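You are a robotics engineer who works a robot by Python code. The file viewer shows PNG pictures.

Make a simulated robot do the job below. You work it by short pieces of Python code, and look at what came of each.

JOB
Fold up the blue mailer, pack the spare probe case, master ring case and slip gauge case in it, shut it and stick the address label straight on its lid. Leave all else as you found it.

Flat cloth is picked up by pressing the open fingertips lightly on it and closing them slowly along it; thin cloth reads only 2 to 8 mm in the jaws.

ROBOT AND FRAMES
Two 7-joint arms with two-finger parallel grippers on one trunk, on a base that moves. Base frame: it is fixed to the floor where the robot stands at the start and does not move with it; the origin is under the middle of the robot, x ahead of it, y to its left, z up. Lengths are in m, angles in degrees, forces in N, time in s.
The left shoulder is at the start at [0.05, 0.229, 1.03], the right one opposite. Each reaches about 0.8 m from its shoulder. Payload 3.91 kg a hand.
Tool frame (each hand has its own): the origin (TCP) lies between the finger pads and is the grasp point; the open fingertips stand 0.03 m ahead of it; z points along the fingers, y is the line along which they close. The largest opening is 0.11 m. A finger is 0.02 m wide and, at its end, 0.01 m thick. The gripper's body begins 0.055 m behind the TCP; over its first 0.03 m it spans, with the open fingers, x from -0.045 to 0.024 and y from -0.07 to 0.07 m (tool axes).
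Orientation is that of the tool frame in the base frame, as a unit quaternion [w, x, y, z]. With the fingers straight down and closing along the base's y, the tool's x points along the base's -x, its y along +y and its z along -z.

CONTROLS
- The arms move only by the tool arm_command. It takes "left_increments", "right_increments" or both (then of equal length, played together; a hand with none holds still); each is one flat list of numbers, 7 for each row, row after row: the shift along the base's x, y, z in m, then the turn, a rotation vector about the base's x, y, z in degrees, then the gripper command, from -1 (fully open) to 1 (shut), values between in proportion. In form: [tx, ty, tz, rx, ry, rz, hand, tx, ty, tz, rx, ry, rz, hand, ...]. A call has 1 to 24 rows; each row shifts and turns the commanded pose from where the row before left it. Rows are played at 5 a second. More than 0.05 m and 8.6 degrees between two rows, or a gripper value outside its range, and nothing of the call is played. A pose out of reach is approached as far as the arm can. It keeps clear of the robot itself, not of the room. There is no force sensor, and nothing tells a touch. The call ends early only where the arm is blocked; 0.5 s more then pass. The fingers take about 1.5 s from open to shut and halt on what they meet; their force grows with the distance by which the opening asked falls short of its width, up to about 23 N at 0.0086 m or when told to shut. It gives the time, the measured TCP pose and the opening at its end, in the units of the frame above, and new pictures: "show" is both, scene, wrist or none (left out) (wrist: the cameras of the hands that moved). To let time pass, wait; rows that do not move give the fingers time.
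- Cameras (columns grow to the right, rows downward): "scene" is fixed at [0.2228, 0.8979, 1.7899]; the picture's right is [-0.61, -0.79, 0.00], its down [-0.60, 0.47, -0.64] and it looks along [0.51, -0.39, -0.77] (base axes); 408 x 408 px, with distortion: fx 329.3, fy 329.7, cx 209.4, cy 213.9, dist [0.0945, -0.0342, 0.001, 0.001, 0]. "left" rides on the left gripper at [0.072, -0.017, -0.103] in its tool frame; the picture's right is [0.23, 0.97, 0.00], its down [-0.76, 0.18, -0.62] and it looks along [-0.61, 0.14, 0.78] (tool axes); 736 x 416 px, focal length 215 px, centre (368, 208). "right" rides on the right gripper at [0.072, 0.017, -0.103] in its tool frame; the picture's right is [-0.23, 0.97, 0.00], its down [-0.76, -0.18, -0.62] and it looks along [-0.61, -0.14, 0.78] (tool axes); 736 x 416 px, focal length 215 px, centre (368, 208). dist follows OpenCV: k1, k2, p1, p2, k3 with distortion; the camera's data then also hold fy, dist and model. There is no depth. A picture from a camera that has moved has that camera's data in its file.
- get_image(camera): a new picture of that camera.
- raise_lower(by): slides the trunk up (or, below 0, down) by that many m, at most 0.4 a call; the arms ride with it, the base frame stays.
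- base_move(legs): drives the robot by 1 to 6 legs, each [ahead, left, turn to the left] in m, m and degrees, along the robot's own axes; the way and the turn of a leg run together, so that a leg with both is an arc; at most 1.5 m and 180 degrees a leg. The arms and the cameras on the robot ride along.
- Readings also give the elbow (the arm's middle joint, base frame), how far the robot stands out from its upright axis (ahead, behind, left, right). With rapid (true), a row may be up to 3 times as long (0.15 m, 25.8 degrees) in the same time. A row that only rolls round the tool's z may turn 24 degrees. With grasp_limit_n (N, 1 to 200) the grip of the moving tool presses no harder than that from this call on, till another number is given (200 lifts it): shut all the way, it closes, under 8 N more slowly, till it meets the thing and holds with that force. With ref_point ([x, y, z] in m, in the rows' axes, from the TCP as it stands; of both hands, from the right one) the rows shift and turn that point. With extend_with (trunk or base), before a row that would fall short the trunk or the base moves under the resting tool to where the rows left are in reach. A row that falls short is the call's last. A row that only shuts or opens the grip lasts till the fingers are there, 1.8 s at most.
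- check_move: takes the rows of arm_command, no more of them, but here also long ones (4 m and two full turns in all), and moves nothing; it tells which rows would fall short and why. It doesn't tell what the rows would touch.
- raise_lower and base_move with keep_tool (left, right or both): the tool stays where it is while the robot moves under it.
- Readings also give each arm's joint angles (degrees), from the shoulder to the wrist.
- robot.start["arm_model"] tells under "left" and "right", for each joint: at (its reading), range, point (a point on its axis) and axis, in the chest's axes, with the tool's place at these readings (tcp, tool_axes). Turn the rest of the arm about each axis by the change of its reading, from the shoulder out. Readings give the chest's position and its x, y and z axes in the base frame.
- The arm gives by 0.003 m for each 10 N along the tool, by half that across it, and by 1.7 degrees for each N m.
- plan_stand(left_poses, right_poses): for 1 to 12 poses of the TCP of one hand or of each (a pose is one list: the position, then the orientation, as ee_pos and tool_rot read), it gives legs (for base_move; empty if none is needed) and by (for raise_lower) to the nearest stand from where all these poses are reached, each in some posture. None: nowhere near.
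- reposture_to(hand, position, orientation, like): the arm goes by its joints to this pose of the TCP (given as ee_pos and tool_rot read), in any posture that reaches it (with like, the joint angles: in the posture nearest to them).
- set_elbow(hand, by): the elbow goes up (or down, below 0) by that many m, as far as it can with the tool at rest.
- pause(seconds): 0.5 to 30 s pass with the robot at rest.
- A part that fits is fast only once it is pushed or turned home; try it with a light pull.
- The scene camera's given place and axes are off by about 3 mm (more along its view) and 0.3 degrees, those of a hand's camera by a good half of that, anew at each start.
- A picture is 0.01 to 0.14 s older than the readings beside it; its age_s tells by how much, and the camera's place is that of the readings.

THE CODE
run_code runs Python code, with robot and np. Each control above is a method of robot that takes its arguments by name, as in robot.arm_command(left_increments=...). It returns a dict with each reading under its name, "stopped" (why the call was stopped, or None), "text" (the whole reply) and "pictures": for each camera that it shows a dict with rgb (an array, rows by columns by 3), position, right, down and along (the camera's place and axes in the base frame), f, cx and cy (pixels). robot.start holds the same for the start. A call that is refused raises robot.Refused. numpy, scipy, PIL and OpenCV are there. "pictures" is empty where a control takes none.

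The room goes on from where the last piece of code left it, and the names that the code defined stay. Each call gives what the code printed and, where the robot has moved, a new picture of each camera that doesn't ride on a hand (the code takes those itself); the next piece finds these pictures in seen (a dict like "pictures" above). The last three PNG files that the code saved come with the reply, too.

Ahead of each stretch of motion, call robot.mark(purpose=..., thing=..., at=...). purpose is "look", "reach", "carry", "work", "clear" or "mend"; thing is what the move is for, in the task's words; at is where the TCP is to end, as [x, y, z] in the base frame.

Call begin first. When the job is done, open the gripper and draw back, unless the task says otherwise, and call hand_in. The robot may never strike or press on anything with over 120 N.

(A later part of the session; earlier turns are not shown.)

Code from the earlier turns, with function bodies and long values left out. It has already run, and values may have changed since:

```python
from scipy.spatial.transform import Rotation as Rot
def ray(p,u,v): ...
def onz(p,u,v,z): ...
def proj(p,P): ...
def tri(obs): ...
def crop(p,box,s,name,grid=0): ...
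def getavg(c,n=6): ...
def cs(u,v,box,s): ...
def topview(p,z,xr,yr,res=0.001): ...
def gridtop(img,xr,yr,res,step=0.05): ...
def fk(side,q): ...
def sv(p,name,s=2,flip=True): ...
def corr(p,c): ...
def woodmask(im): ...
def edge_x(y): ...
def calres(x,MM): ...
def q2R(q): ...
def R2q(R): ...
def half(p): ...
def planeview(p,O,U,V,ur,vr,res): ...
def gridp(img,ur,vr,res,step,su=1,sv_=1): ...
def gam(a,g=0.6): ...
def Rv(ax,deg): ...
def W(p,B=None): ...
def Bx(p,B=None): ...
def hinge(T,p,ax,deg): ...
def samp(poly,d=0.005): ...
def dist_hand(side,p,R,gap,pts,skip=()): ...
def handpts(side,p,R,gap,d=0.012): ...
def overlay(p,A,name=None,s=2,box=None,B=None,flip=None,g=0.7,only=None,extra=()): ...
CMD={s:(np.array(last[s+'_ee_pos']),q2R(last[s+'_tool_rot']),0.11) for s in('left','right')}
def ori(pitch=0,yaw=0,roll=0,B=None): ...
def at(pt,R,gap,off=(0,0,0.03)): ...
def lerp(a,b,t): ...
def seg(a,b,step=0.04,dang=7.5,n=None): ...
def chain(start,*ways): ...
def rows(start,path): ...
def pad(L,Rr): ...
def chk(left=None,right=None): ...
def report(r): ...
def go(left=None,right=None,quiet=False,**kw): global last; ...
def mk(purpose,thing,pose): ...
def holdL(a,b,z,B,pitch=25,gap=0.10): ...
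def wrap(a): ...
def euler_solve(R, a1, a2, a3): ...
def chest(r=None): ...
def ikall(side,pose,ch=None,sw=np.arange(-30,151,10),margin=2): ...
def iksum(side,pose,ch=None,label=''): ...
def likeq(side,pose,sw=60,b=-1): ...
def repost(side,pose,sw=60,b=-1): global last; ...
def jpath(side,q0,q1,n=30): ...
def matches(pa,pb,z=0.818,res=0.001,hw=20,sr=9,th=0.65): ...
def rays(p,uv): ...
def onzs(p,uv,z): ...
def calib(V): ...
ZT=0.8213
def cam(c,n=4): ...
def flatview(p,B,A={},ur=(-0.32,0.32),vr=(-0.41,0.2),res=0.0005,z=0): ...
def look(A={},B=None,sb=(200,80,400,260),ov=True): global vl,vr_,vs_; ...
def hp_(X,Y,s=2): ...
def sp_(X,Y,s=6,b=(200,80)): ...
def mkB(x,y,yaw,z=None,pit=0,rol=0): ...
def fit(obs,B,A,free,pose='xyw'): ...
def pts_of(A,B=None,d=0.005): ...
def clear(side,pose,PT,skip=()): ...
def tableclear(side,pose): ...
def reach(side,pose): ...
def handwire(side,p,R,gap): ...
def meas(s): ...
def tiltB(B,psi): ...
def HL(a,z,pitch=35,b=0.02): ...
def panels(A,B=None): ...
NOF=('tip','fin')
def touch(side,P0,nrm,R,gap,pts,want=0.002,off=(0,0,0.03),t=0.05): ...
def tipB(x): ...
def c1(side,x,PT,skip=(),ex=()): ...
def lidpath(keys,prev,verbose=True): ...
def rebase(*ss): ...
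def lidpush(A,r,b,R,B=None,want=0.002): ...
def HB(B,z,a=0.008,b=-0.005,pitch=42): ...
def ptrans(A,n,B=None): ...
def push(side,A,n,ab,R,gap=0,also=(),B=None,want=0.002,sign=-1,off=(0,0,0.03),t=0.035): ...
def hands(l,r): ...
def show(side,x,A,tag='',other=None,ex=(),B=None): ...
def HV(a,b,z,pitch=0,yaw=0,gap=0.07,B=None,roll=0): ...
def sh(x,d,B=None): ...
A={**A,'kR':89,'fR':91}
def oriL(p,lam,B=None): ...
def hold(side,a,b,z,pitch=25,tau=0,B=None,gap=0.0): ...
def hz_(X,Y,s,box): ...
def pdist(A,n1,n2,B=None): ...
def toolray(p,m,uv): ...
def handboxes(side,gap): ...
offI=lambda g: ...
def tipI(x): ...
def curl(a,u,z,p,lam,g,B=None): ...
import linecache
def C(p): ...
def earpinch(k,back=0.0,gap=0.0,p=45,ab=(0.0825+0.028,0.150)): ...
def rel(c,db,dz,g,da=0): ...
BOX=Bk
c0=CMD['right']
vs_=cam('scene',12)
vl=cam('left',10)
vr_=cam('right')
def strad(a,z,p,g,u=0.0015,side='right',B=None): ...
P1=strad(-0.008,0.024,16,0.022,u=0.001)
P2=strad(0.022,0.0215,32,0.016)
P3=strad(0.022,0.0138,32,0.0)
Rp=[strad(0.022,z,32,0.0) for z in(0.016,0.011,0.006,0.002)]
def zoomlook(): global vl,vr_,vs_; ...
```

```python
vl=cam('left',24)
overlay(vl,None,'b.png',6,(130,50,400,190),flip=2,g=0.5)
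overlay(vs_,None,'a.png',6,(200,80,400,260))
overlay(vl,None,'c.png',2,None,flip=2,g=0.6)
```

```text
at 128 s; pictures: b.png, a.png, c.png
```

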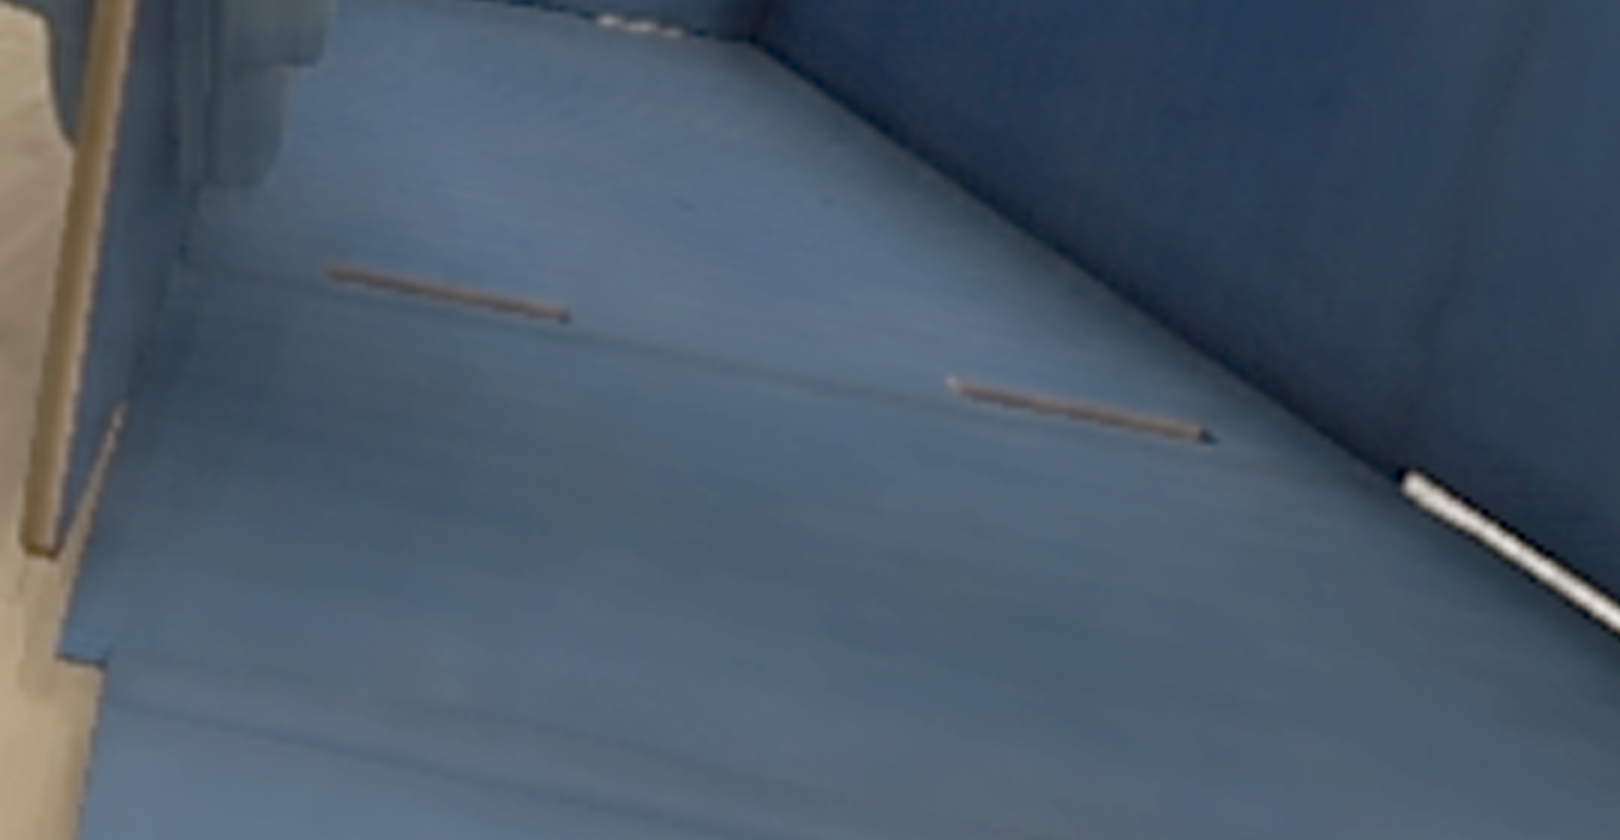

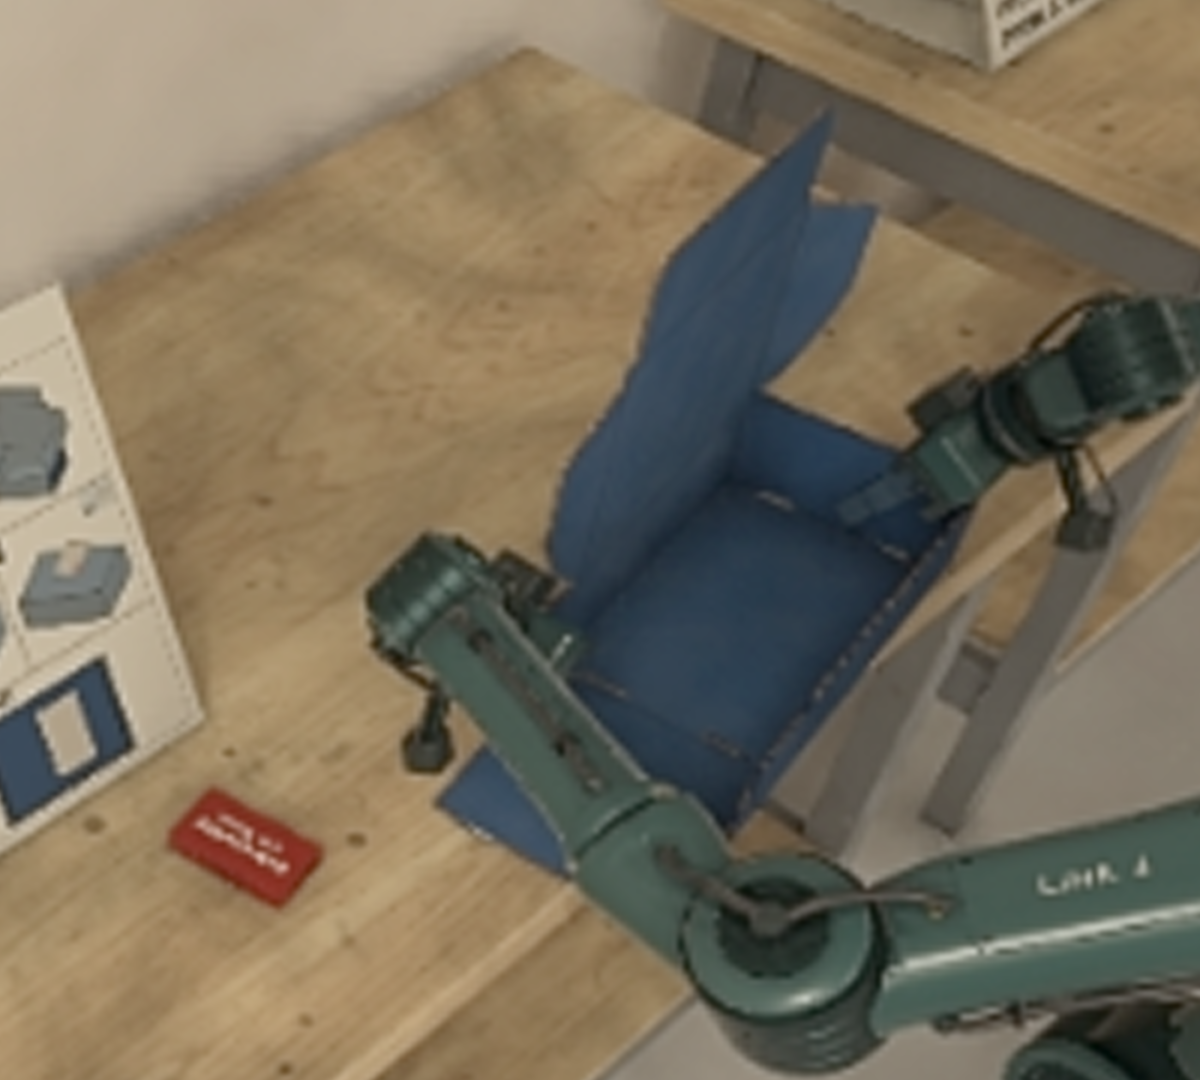

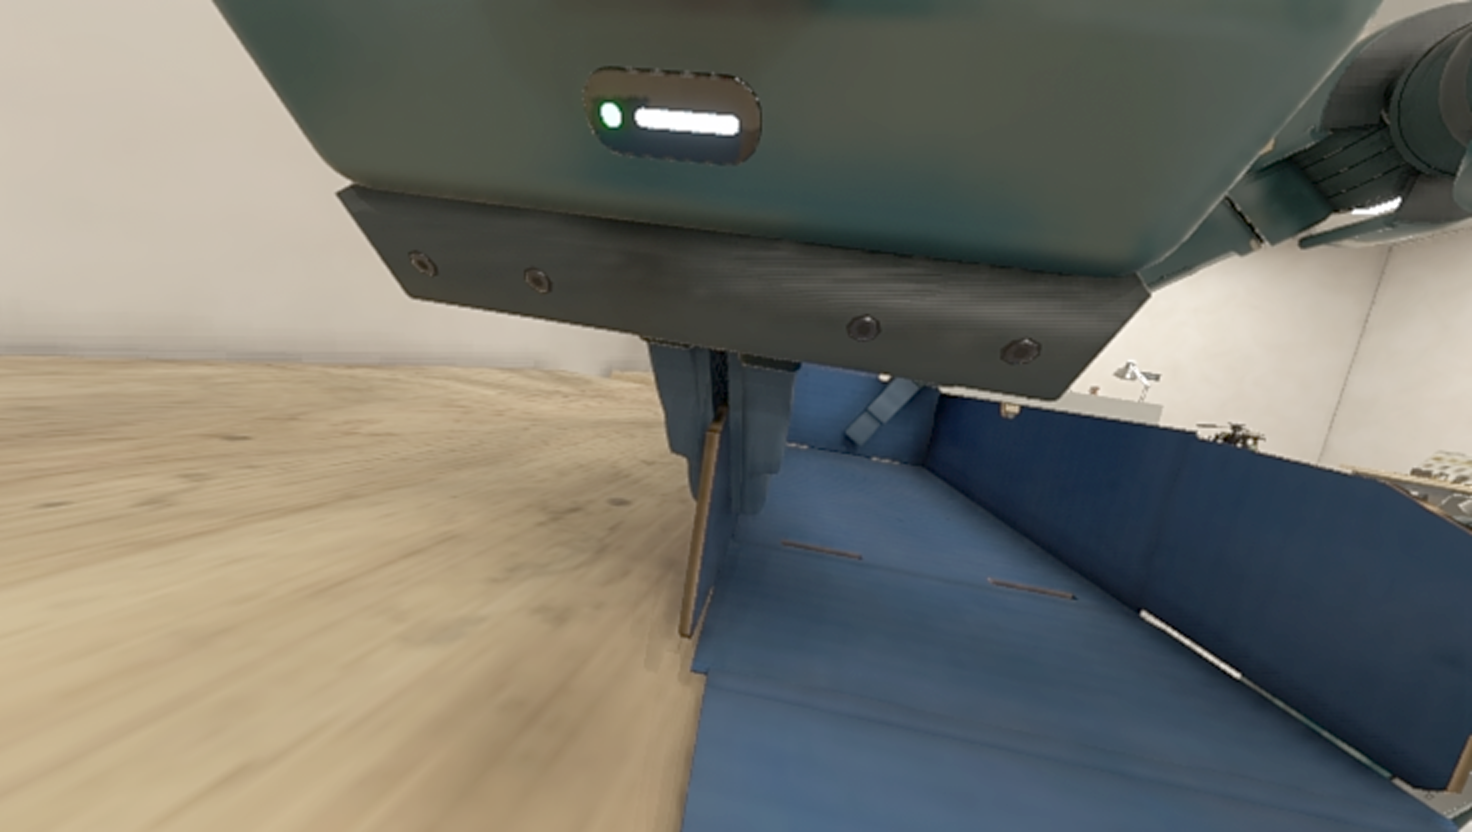

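```python
hb=(130,50,400,190)
obs=[(vl,'base',(2,3),hz_(250,277,6,hb)),(vl,'base',(2,3),hz_(900,398,6,hb)),(vl,'base',(2,3),hz_(1300,472,6,hb)),(vl,'base',(0,3),hz_(900,145,6,hb)),(vl,'base',(0,3),hz_(1350,447,6,hb)),(vl,'oL',2,hz_(60,657,6,hb)),
 (vs_,'iL',2,sp_(435,802)),(vs_,'dR',4,sp_(879,207)),(vs_,'oR',2,sp_(760,390)),(vs_,'iR',2,sp_(730,478)),(vr_,'base',0,hp_(858,722)),(vr_,'oR',3,hp_(836,362)),(vr_,'base',(0,3),hp_(620,822))]
Bn,An=fit(obs,BOX,A,['oR','lid'])
for nm,pts in dict(crease=[(250,277),(600,343),(900,398),(1300,472)],near=[(330,278),(570,323),(955,390),(1210,444)],far=[(333,266),(570,310),(950,377),(1205,428)],s1=[(400,712),(900,805)],s2=[(110,700),(500,785),(760,835)]).items():
    print(nm,[np.round(Bx(onz(vl,*hz_(X,Y,6,hb),ZT+0.003),Bn)[:2]*1000,1).tolist() for X,Y in pts])
Bprev=BOX;BOX=Bn
print(tipI(meas('right')),np.degrees(Rot.from_matrix(meas('right')[1]@oriL(32,0).T).as_rotvec()))
print(tipB(meas('left')))
look(An,Bn)
```

```text
{'x': 0.7047, 'y': -0.0805, 'w': 12.3275, 'oR': 89.9691, 'lid': -3.6522} res [0.4, 0.0, 0.4, 1.0, 0.5, 6.2, 0.7, 0.4, 0.7, 0.7, 0.8, 1.3, 2.3]
crease [[71.2, 129.1], [24.4, 128.9], [-14.6, 128.2], [-64.9, 127.6]]
near [[60.3, 124.4], [27.4, 124.2], [-24.4, 122.3], [-56.1, 124.2]]
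far [[59.8, 120.1], [26.5, 119.8], [-25.7, 118.2], [-58.7, 119.2]]
s1 [[55.8, 203.6], [17.6, 202.1]]
s2 [[77.7, 208.7], [48.8, 208.7], [30.1, 208.1]]
L(a -0.006 u 0.008 z 0.017) R(u -0.003 z 0.017) [ 0.75853272 -0.6476769  -3.89879486]
[0.083 0.148 0.028]
at 128 s; pictures: a.png, b.png, c.png
```

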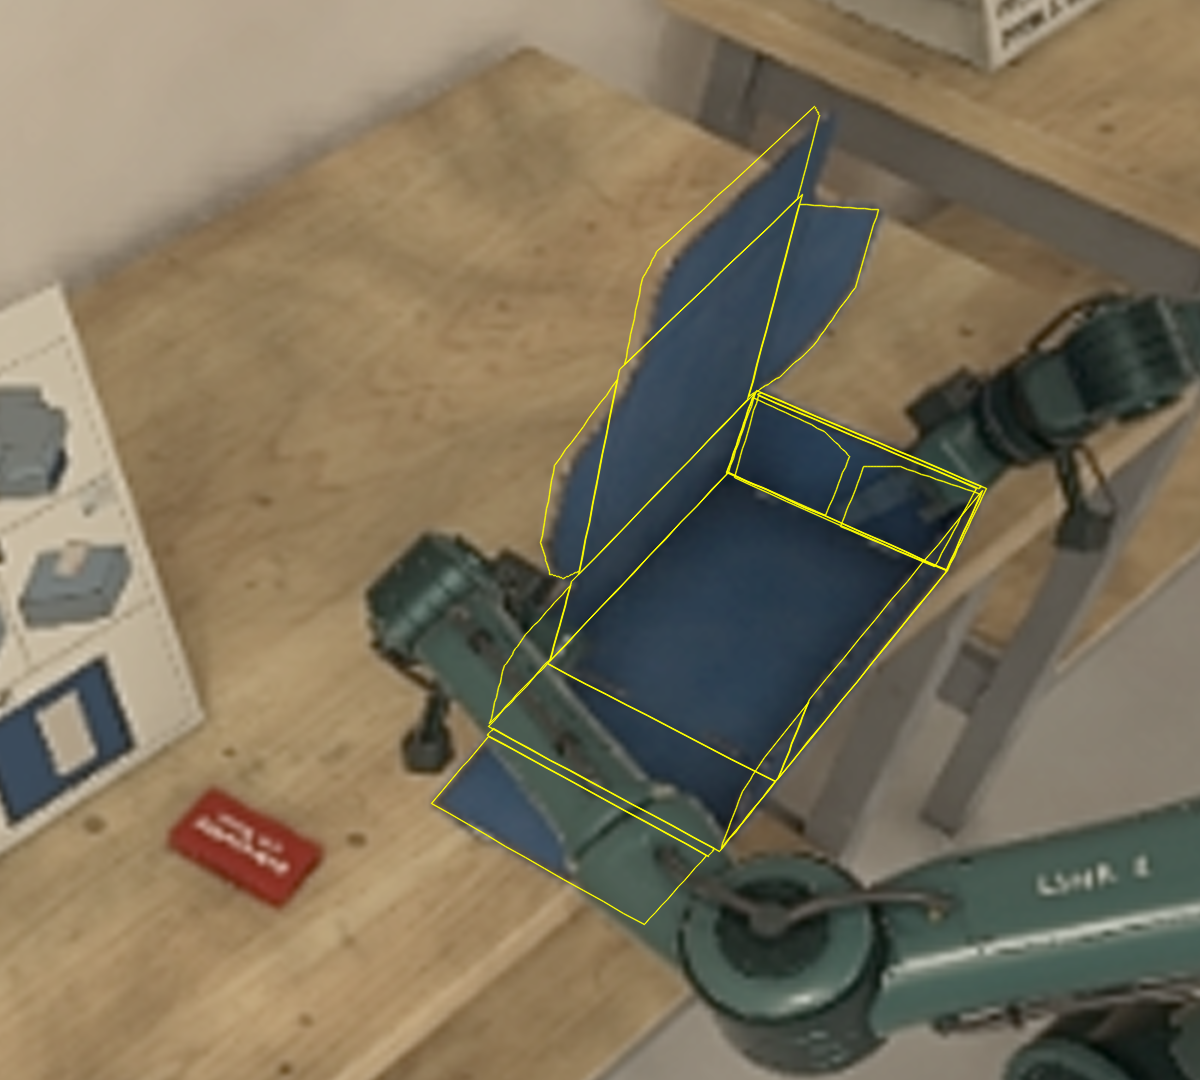

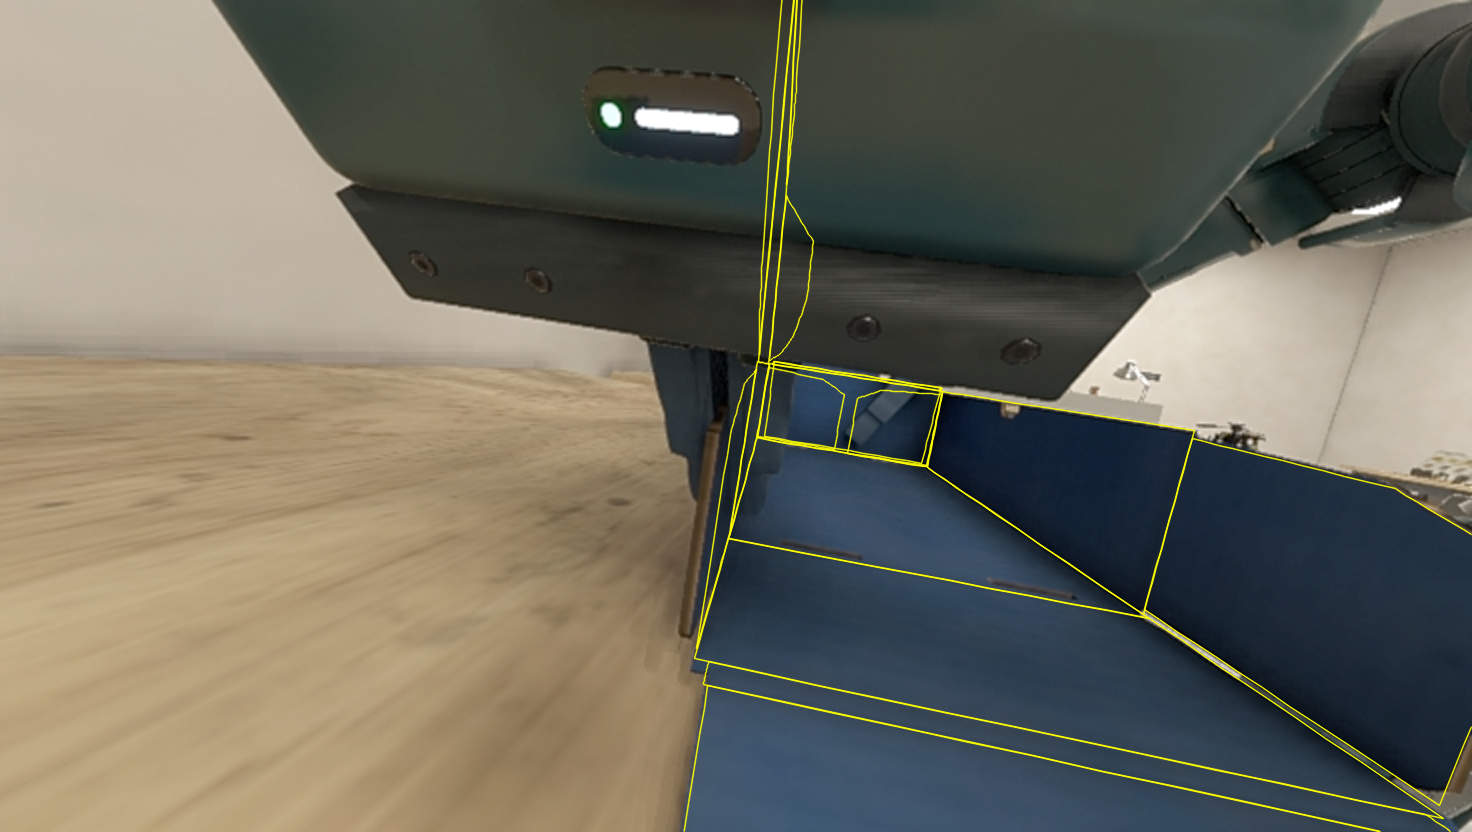

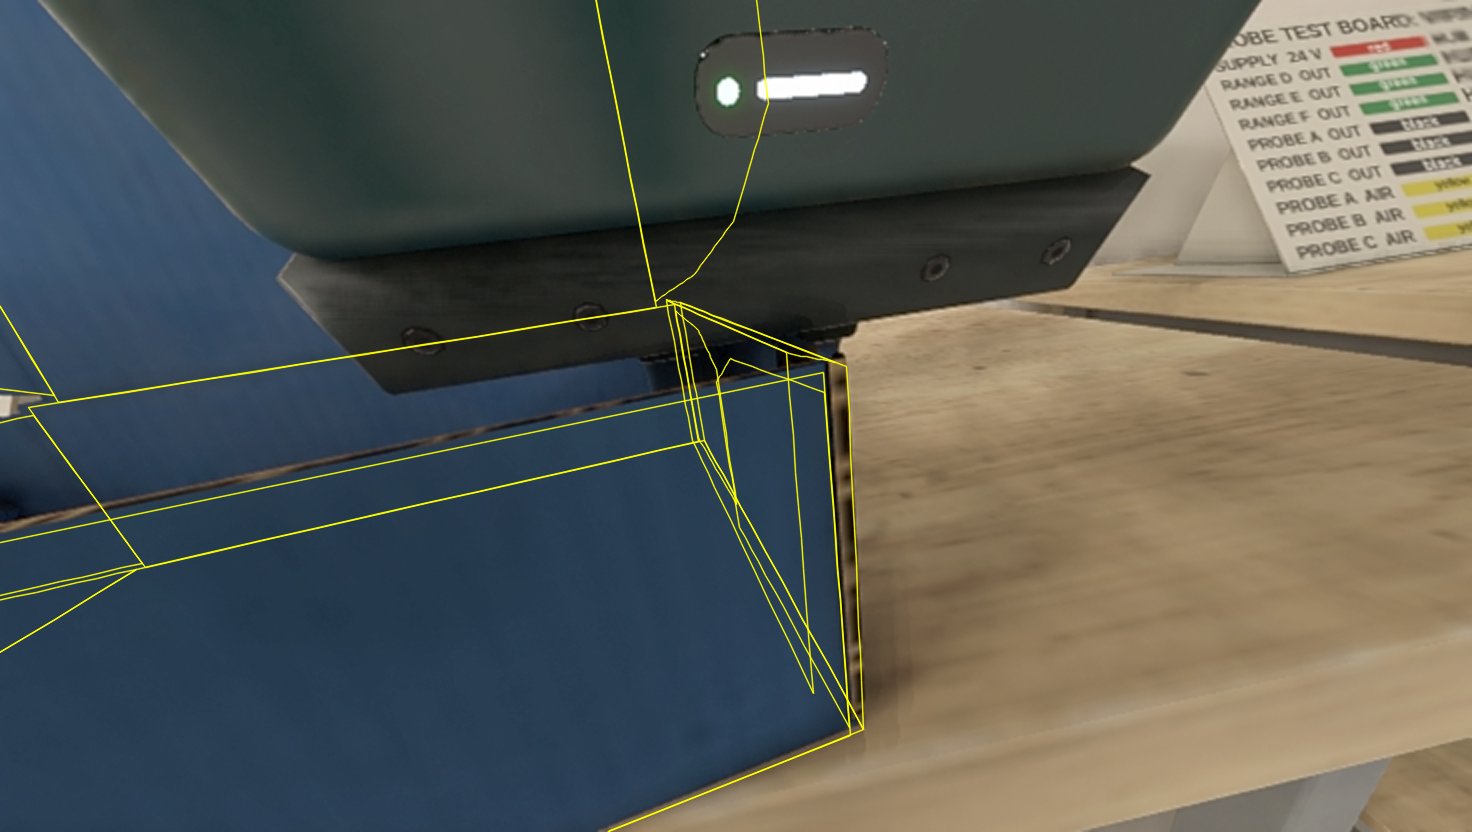

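```python
A.update(lid=-2)
m=meas('right');c0=CMD['right']
tip=Bx(m[0]+0.03*m[1][:,2]);print(tip)
tgt=strad(-0.005,0.002,32,0.0,u=0.0026)
print(np.round((tgt[0]-c0[0])*1000,1))
l0=CMD['left'];l1=(l0[0]+np.array([0,0.005,0]),l0[1],0.0)
go(left=seg(l0,l1,n=2),right=seg(c0,tgt,n=2));print(tipI(meas('right')))
go(right=[tgt,tgt,strad(-0.005,0.000,32,0.0,u=0.0026)],grasp_limit_n=7);print(tipI(meas('right')))
zoomlook()
```

```text
[-0.00671684 -0.12356643  0.01737704]
[ 1. -3.  0.]
left [0.7498 0.1033 0.8731] err mm [0.  3.5 0.6] deg [ 0.4 -0.2  1. ] gap 0.0024 q [52.0, 38.5, -56.7, 70.0, 103.3, -70.7, -74.8] elb [0.4398, 0.3015, 1.0356]
right [ 0.709  -0.2052  0.8641] err mm [-1.6  0.3 13.4] deg [-0.2 -0.5 -0.1] gap 0.0092 q [44.3, 39.0, -69.0, 116.2, 25.5, -81.6, 65.1] elb [0.5261, -0.5121, 1.0072]
t 129.2 chest [0.239, -0.1376, 1.1823] stopped None
L(a -0.006 u 0.008 z 0.015) R(u -0.002 z 0.016)
left [0.7496 0.1034 0.8731] err mm [-0.2  3.6  0.6] deg [ 0.2 -0.1  0.7] gap 0.0024 q [52.0, 38.5, -56.7, 70.0, 103.3, -70.8, -74.9] elb [0.4398, 0.3015, 1.0356]
right [ 0.7084 -0.2057  0.8618] err mm [-2.2 -0.2 13.1] deg [-0.2  0.2 -0.1] gap 0.0098 q [44.3, 38.9, -68.9, 115.8, 26.3, -81.6, 64.9] elb [0.5261, -0.5121, 1.0072]
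t 129.9 chest [0.239, -0.1375, 1.1824] stopped None
L(a -0.007 u 0.008 z 0.013) R(u -0.002 z 0.013)
at 130 s; pictures: scene, a.png, b.png, c.png
```

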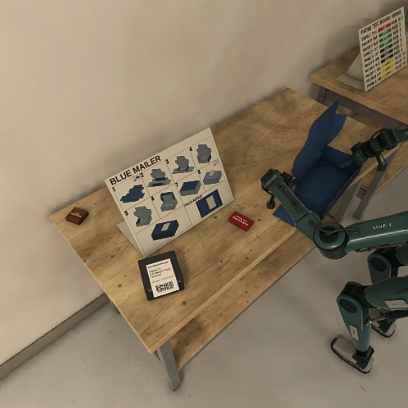

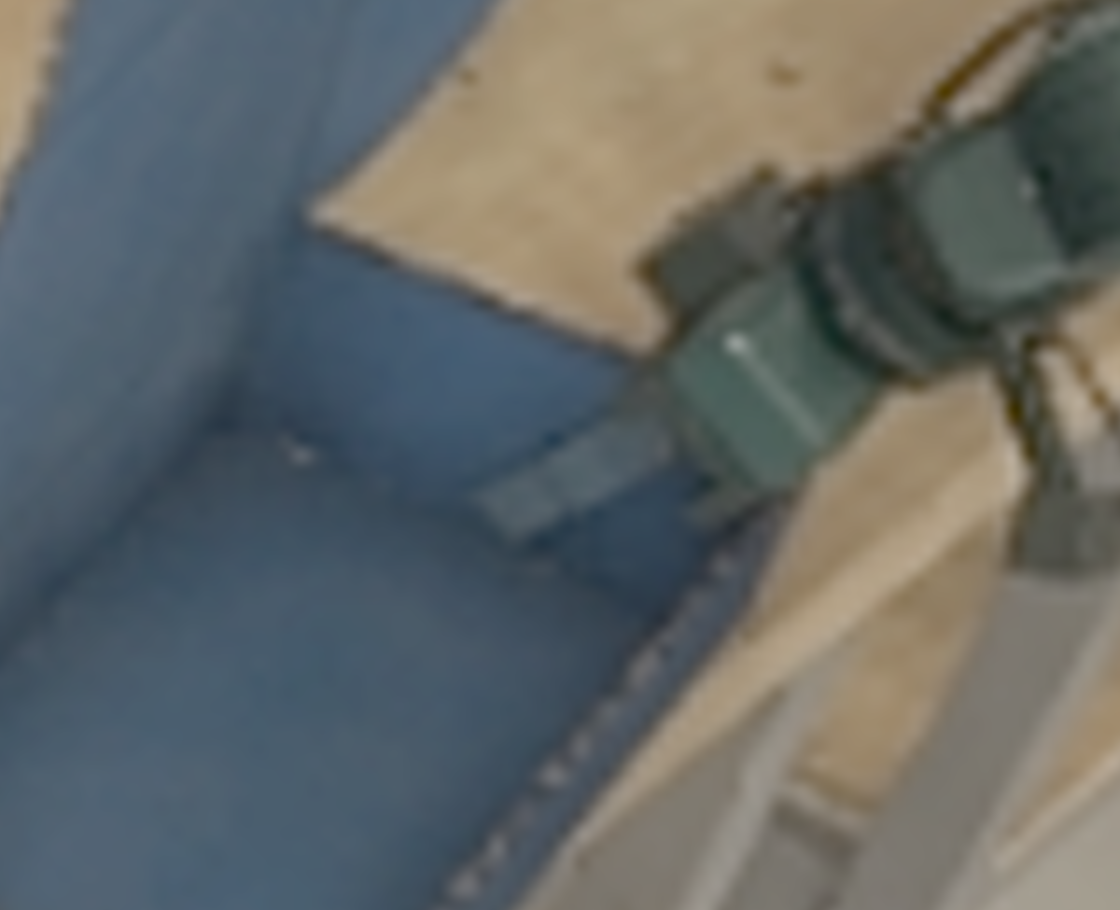

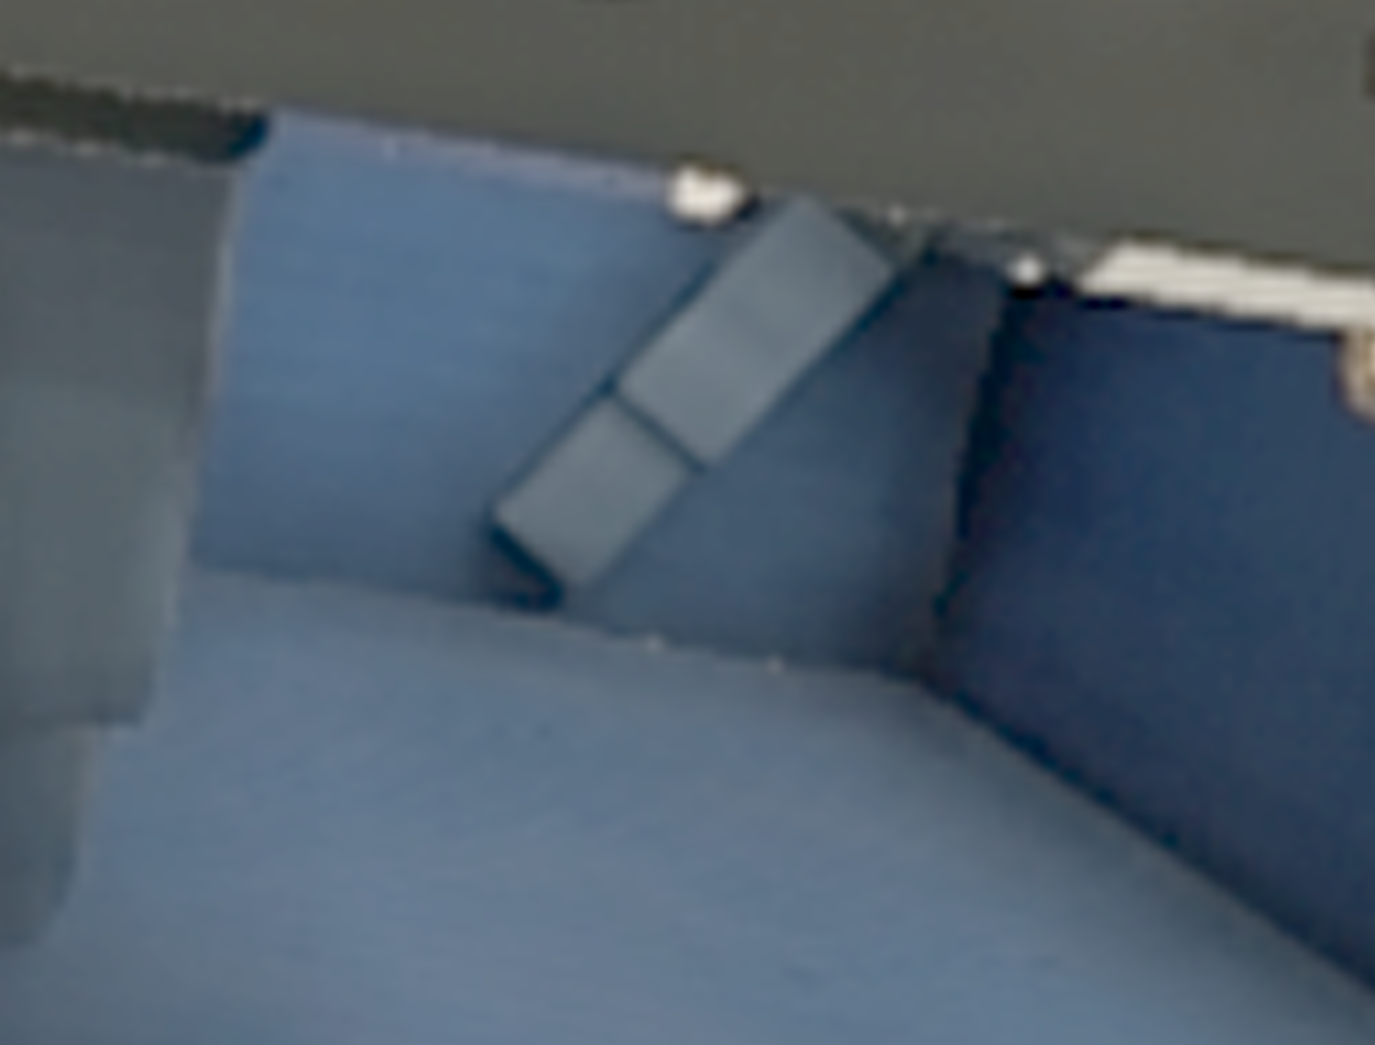

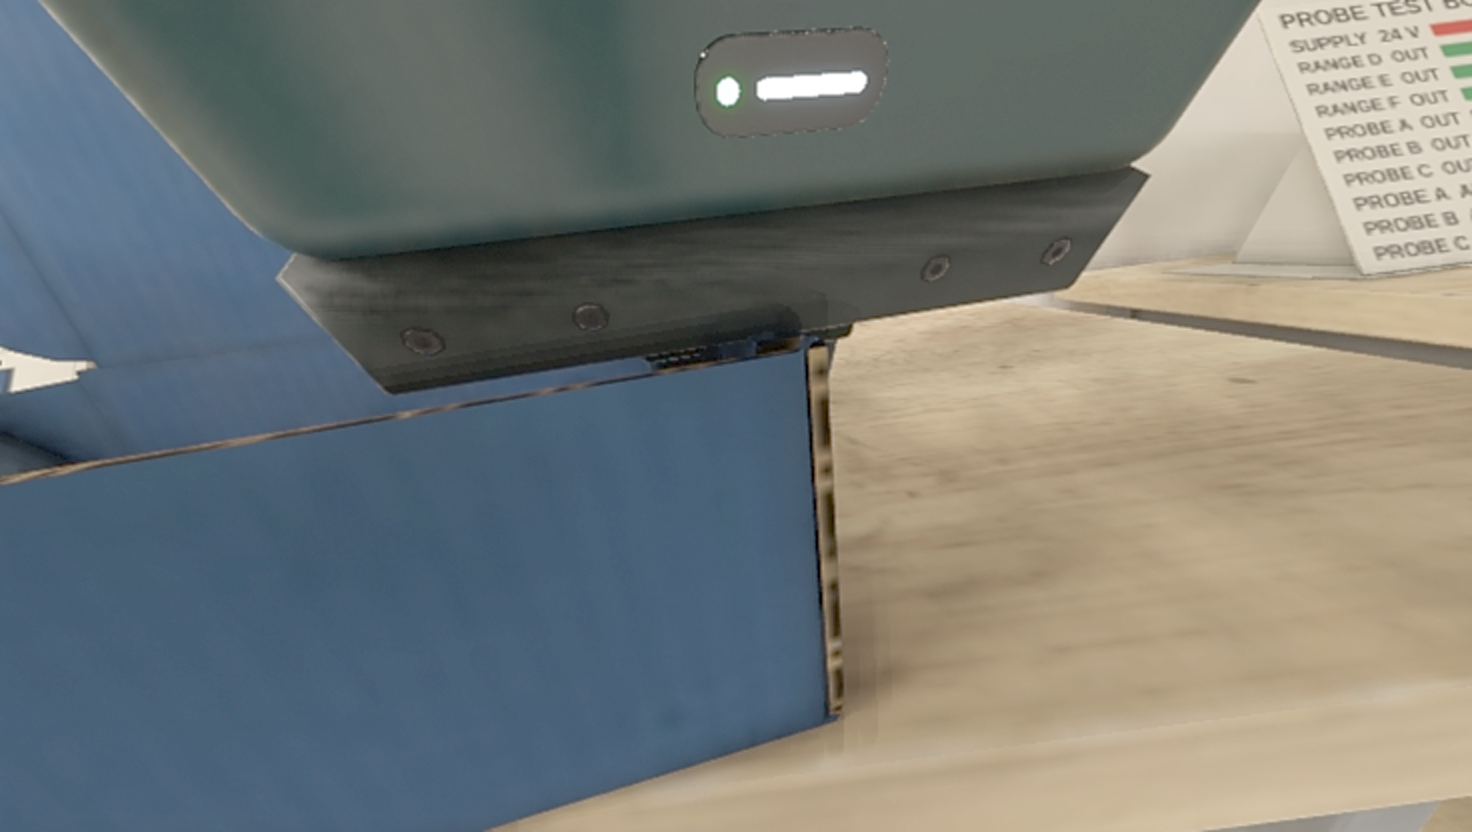

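```python
mk('clear','blue mailer: let go of the locked right side wall',strad(-0.005,0.03,32,0.03))
go(right=[strad(-0.005,0.002,32,0.03,u=0.0026),strad(-0.005,0.008,32,0.03,u=0.0026),strad(-0.005,0.016,32,0.03,u=0.0026),strad(-0.005,0.03,31,0.03,u=0.0026)],grasp_limit_n=200);print(tipI(meas('right')))
zoomlook()
```

```text
left [0.7492 0.1035 0.8732] err mm [-0.6  3.7  0.7] deg [ 0.3 -0.1  0.4] gap 0.0025 q [52.1, 38.5, -56.7, 70.1, 103.5, -71.1, -75.0] elb [0.4398, 0.3015, 1.0356]
right [ 0.7097 -0.2033  0.8757] err mm [-1.4  2.1 -3.3] deg [-0.7 -0.2 -0.3] gap 0.0298 q [45.8, 38.3, -67.8, 117.0, 28.1, -84.9, 64.4] elb [0.5311, -0.5107, 1.0088]
t 131.4 chest [0.2401, -0.1385, 1.1825] stopped None
L(a -0.006 u 0.019 z 0.027) R(u -0.010 z 0.027)
at 131 s; pictures: scene, a.png, b.png, c.png
```

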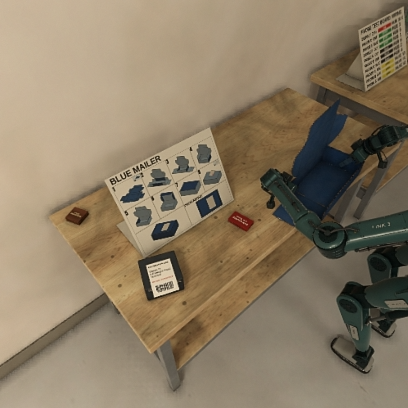

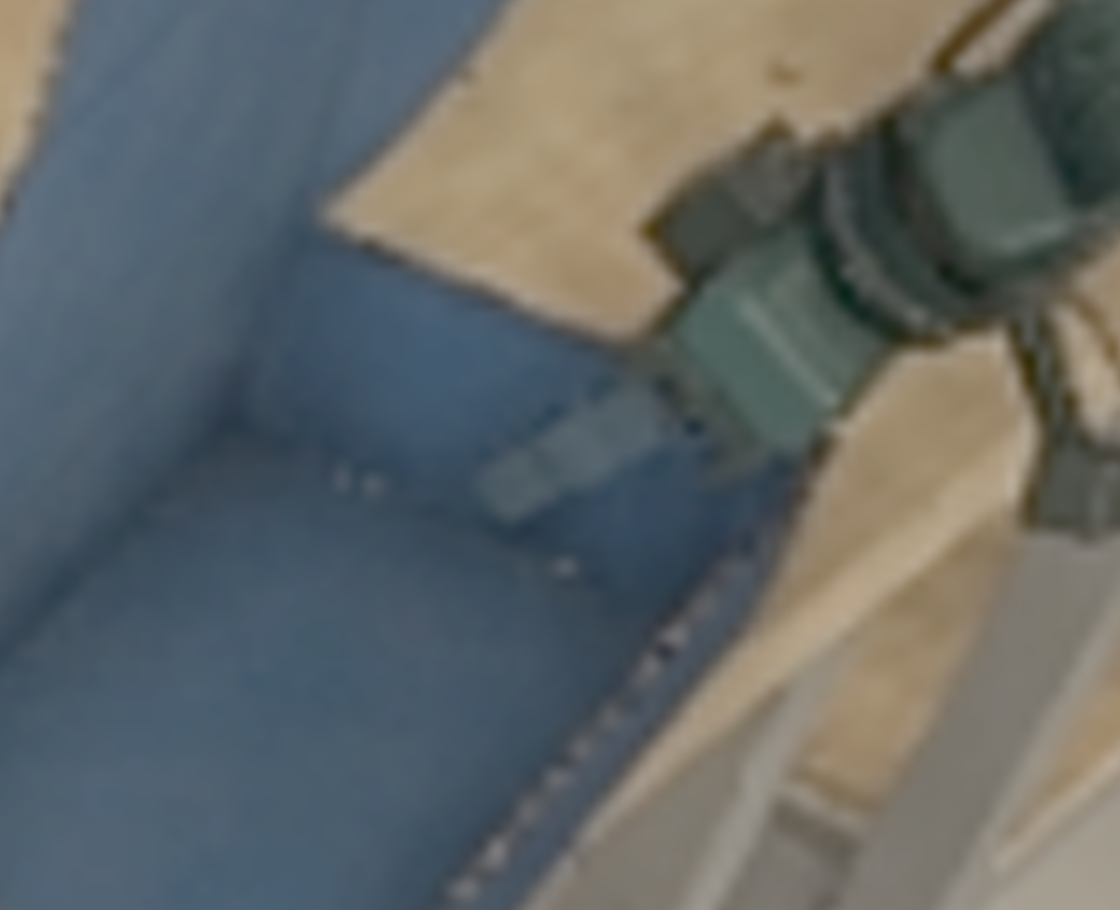

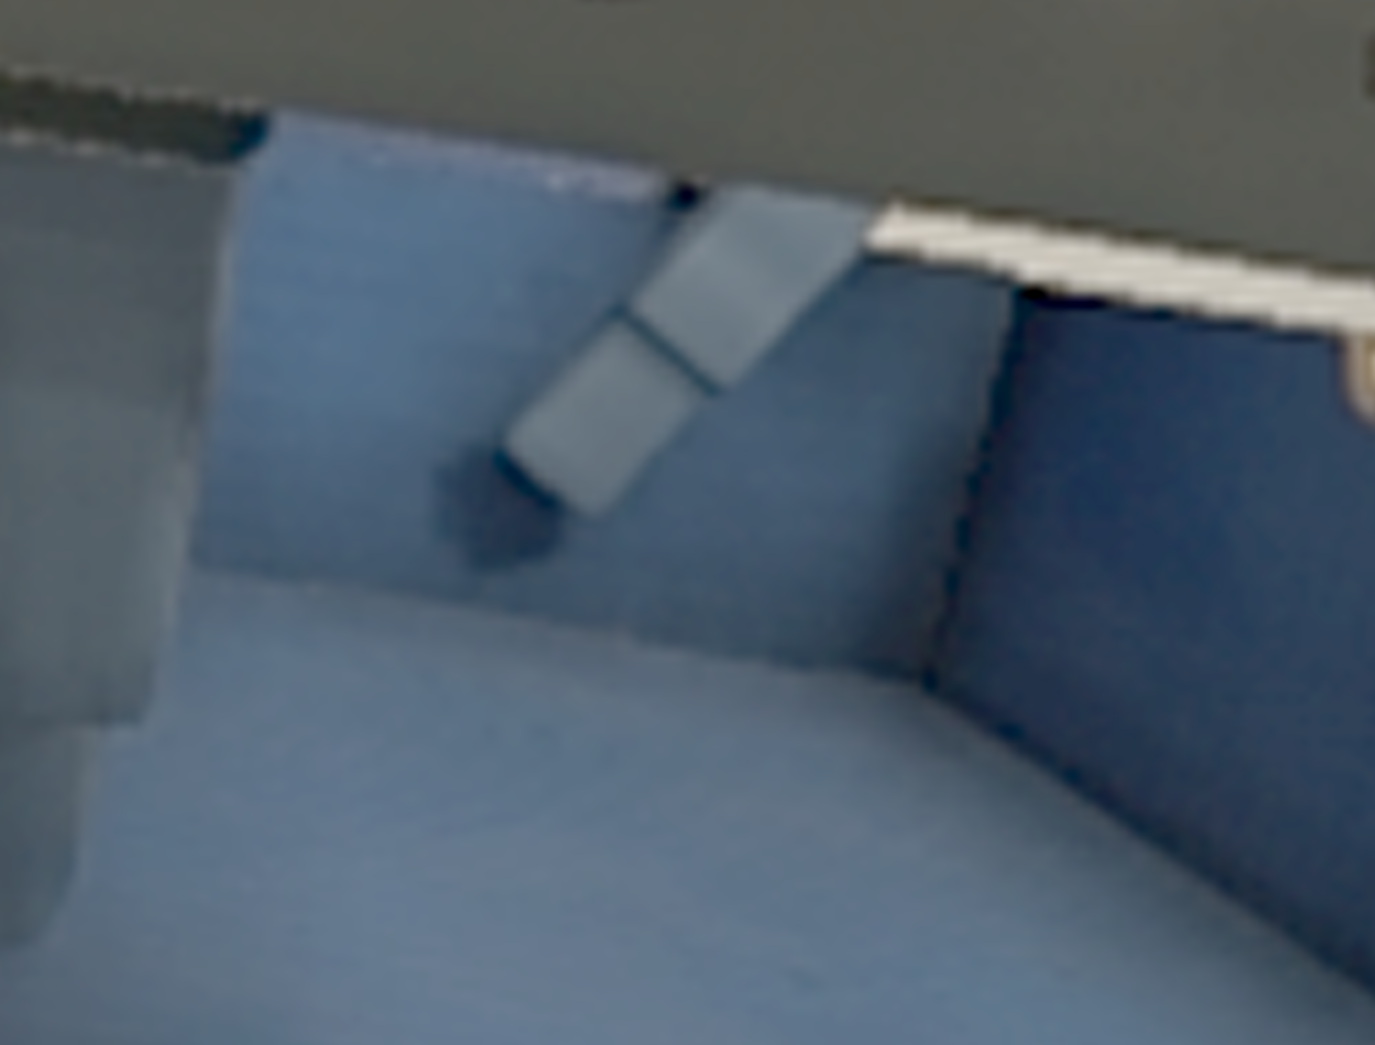

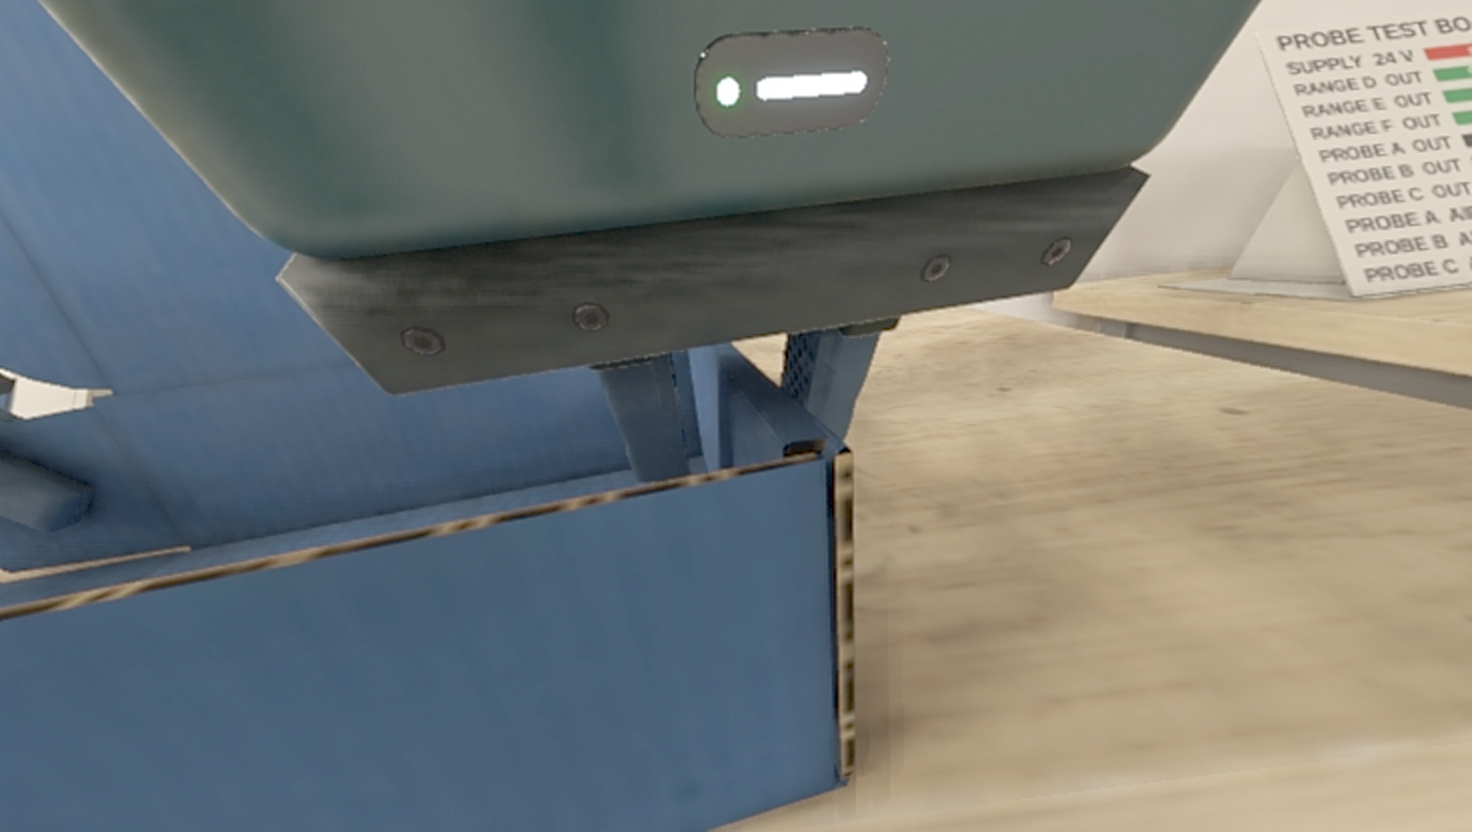

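```python
A.update(sR=90,iR=90,oR=90)
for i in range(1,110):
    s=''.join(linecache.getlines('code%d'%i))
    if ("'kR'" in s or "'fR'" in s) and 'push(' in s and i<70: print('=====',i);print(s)
```

```text
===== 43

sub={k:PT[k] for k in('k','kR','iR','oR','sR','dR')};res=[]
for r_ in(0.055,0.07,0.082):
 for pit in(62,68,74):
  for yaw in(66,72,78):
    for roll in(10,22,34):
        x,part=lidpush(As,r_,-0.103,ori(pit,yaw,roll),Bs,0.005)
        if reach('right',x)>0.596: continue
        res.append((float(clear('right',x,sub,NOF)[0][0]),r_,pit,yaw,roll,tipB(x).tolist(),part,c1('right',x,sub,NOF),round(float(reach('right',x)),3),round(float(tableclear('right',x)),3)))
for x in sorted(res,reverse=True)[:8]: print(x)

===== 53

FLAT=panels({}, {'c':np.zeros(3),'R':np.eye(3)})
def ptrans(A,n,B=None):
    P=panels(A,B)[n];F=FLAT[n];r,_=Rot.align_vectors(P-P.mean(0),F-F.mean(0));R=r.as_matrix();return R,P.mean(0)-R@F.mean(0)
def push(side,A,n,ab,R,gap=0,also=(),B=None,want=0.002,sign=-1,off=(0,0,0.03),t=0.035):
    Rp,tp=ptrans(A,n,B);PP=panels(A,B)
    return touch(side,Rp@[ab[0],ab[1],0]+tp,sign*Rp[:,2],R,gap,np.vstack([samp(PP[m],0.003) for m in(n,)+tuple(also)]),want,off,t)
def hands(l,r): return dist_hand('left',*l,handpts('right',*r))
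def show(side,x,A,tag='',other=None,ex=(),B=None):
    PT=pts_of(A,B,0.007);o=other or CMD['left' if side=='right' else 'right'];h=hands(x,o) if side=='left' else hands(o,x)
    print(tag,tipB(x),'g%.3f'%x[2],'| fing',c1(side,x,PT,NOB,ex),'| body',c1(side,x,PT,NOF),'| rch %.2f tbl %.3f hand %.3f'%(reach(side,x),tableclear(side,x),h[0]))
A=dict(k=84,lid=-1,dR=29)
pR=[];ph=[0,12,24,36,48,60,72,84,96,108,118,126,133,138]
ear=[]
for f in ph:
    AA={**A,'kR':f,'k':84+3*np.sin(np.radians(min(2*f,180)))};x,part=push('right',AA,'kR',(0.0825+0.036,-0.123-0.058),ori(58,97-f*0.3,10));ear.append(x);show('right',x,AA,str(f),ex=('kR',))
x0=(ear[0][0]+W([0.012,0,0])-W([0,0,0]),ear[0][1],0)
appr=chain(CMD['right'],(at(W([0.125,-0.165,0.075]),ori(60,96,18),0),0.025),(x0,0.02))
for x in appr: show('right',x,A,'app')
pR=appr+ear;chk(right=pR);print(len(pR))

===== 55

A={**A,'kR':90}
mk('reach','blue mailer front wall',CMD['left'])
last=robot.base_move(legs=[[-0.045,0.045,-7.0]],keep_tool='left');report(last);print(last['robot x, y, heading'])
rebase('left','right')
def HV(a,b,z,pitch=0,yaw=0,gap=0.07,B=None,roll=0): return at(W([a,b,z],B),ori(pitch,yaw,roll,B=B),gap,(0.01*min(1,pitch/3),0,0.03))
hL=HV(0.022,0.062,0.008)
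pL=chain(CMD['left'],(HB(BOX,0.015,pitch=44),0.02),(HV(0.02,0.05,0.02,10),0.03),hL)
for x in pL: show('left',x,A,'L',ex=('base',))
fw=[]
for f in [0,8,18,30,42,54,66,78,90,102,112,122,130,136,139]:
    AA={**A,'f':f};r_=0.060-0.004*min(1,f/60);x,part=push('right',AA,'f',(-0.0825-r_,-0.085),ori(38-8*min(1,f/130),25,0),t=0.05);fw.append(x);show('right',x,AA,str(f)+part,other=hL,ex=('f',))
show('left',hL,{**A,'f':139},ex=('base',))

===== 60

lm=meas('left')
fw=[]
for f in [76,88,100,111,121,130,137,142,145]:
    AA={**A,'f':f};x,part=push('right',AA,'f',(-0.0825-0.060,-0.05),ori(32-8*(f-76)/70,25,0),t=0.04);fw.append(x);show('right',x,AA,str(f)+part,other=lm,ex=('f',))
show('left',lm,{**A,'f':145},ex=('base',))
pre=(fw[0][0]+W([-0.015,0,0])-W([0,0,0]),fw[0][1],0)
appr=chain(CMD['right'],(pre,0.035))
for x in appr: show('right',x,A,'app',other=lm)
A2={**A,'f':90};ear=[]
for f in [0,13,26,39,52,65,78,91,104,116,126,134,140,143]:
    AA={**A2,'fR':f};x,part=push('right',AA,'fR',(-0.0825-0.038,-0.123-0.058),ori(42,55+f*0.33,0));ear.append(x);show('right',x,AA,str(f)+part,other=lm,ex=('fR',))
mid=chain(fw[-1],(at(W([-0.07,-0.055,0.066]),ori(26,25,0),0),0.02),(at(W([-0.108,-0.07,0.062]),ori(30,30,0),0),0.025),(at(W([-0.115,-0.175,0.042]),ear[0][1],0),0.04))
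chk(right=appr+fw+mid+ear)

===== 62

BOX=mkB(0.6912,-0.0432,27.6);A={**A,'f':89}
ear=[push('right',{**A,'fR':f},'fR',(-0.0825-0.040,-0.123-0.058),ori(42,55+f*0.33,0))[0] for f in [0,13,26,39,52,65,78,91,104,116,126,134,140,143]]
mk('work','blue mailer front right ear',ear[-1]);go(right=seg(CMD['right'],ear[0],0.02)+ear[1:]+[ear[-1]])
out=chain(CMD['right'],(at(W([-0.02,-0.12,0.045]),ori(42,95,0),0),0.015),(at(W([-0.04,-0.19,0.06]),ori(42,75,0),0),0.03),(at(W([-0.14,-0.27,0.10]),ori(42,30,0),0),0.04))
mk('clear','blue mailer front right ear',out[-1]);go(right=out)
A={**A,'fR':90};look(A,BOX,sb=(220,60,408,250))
at 131 s; pictures: none, as the robot has not moved
```

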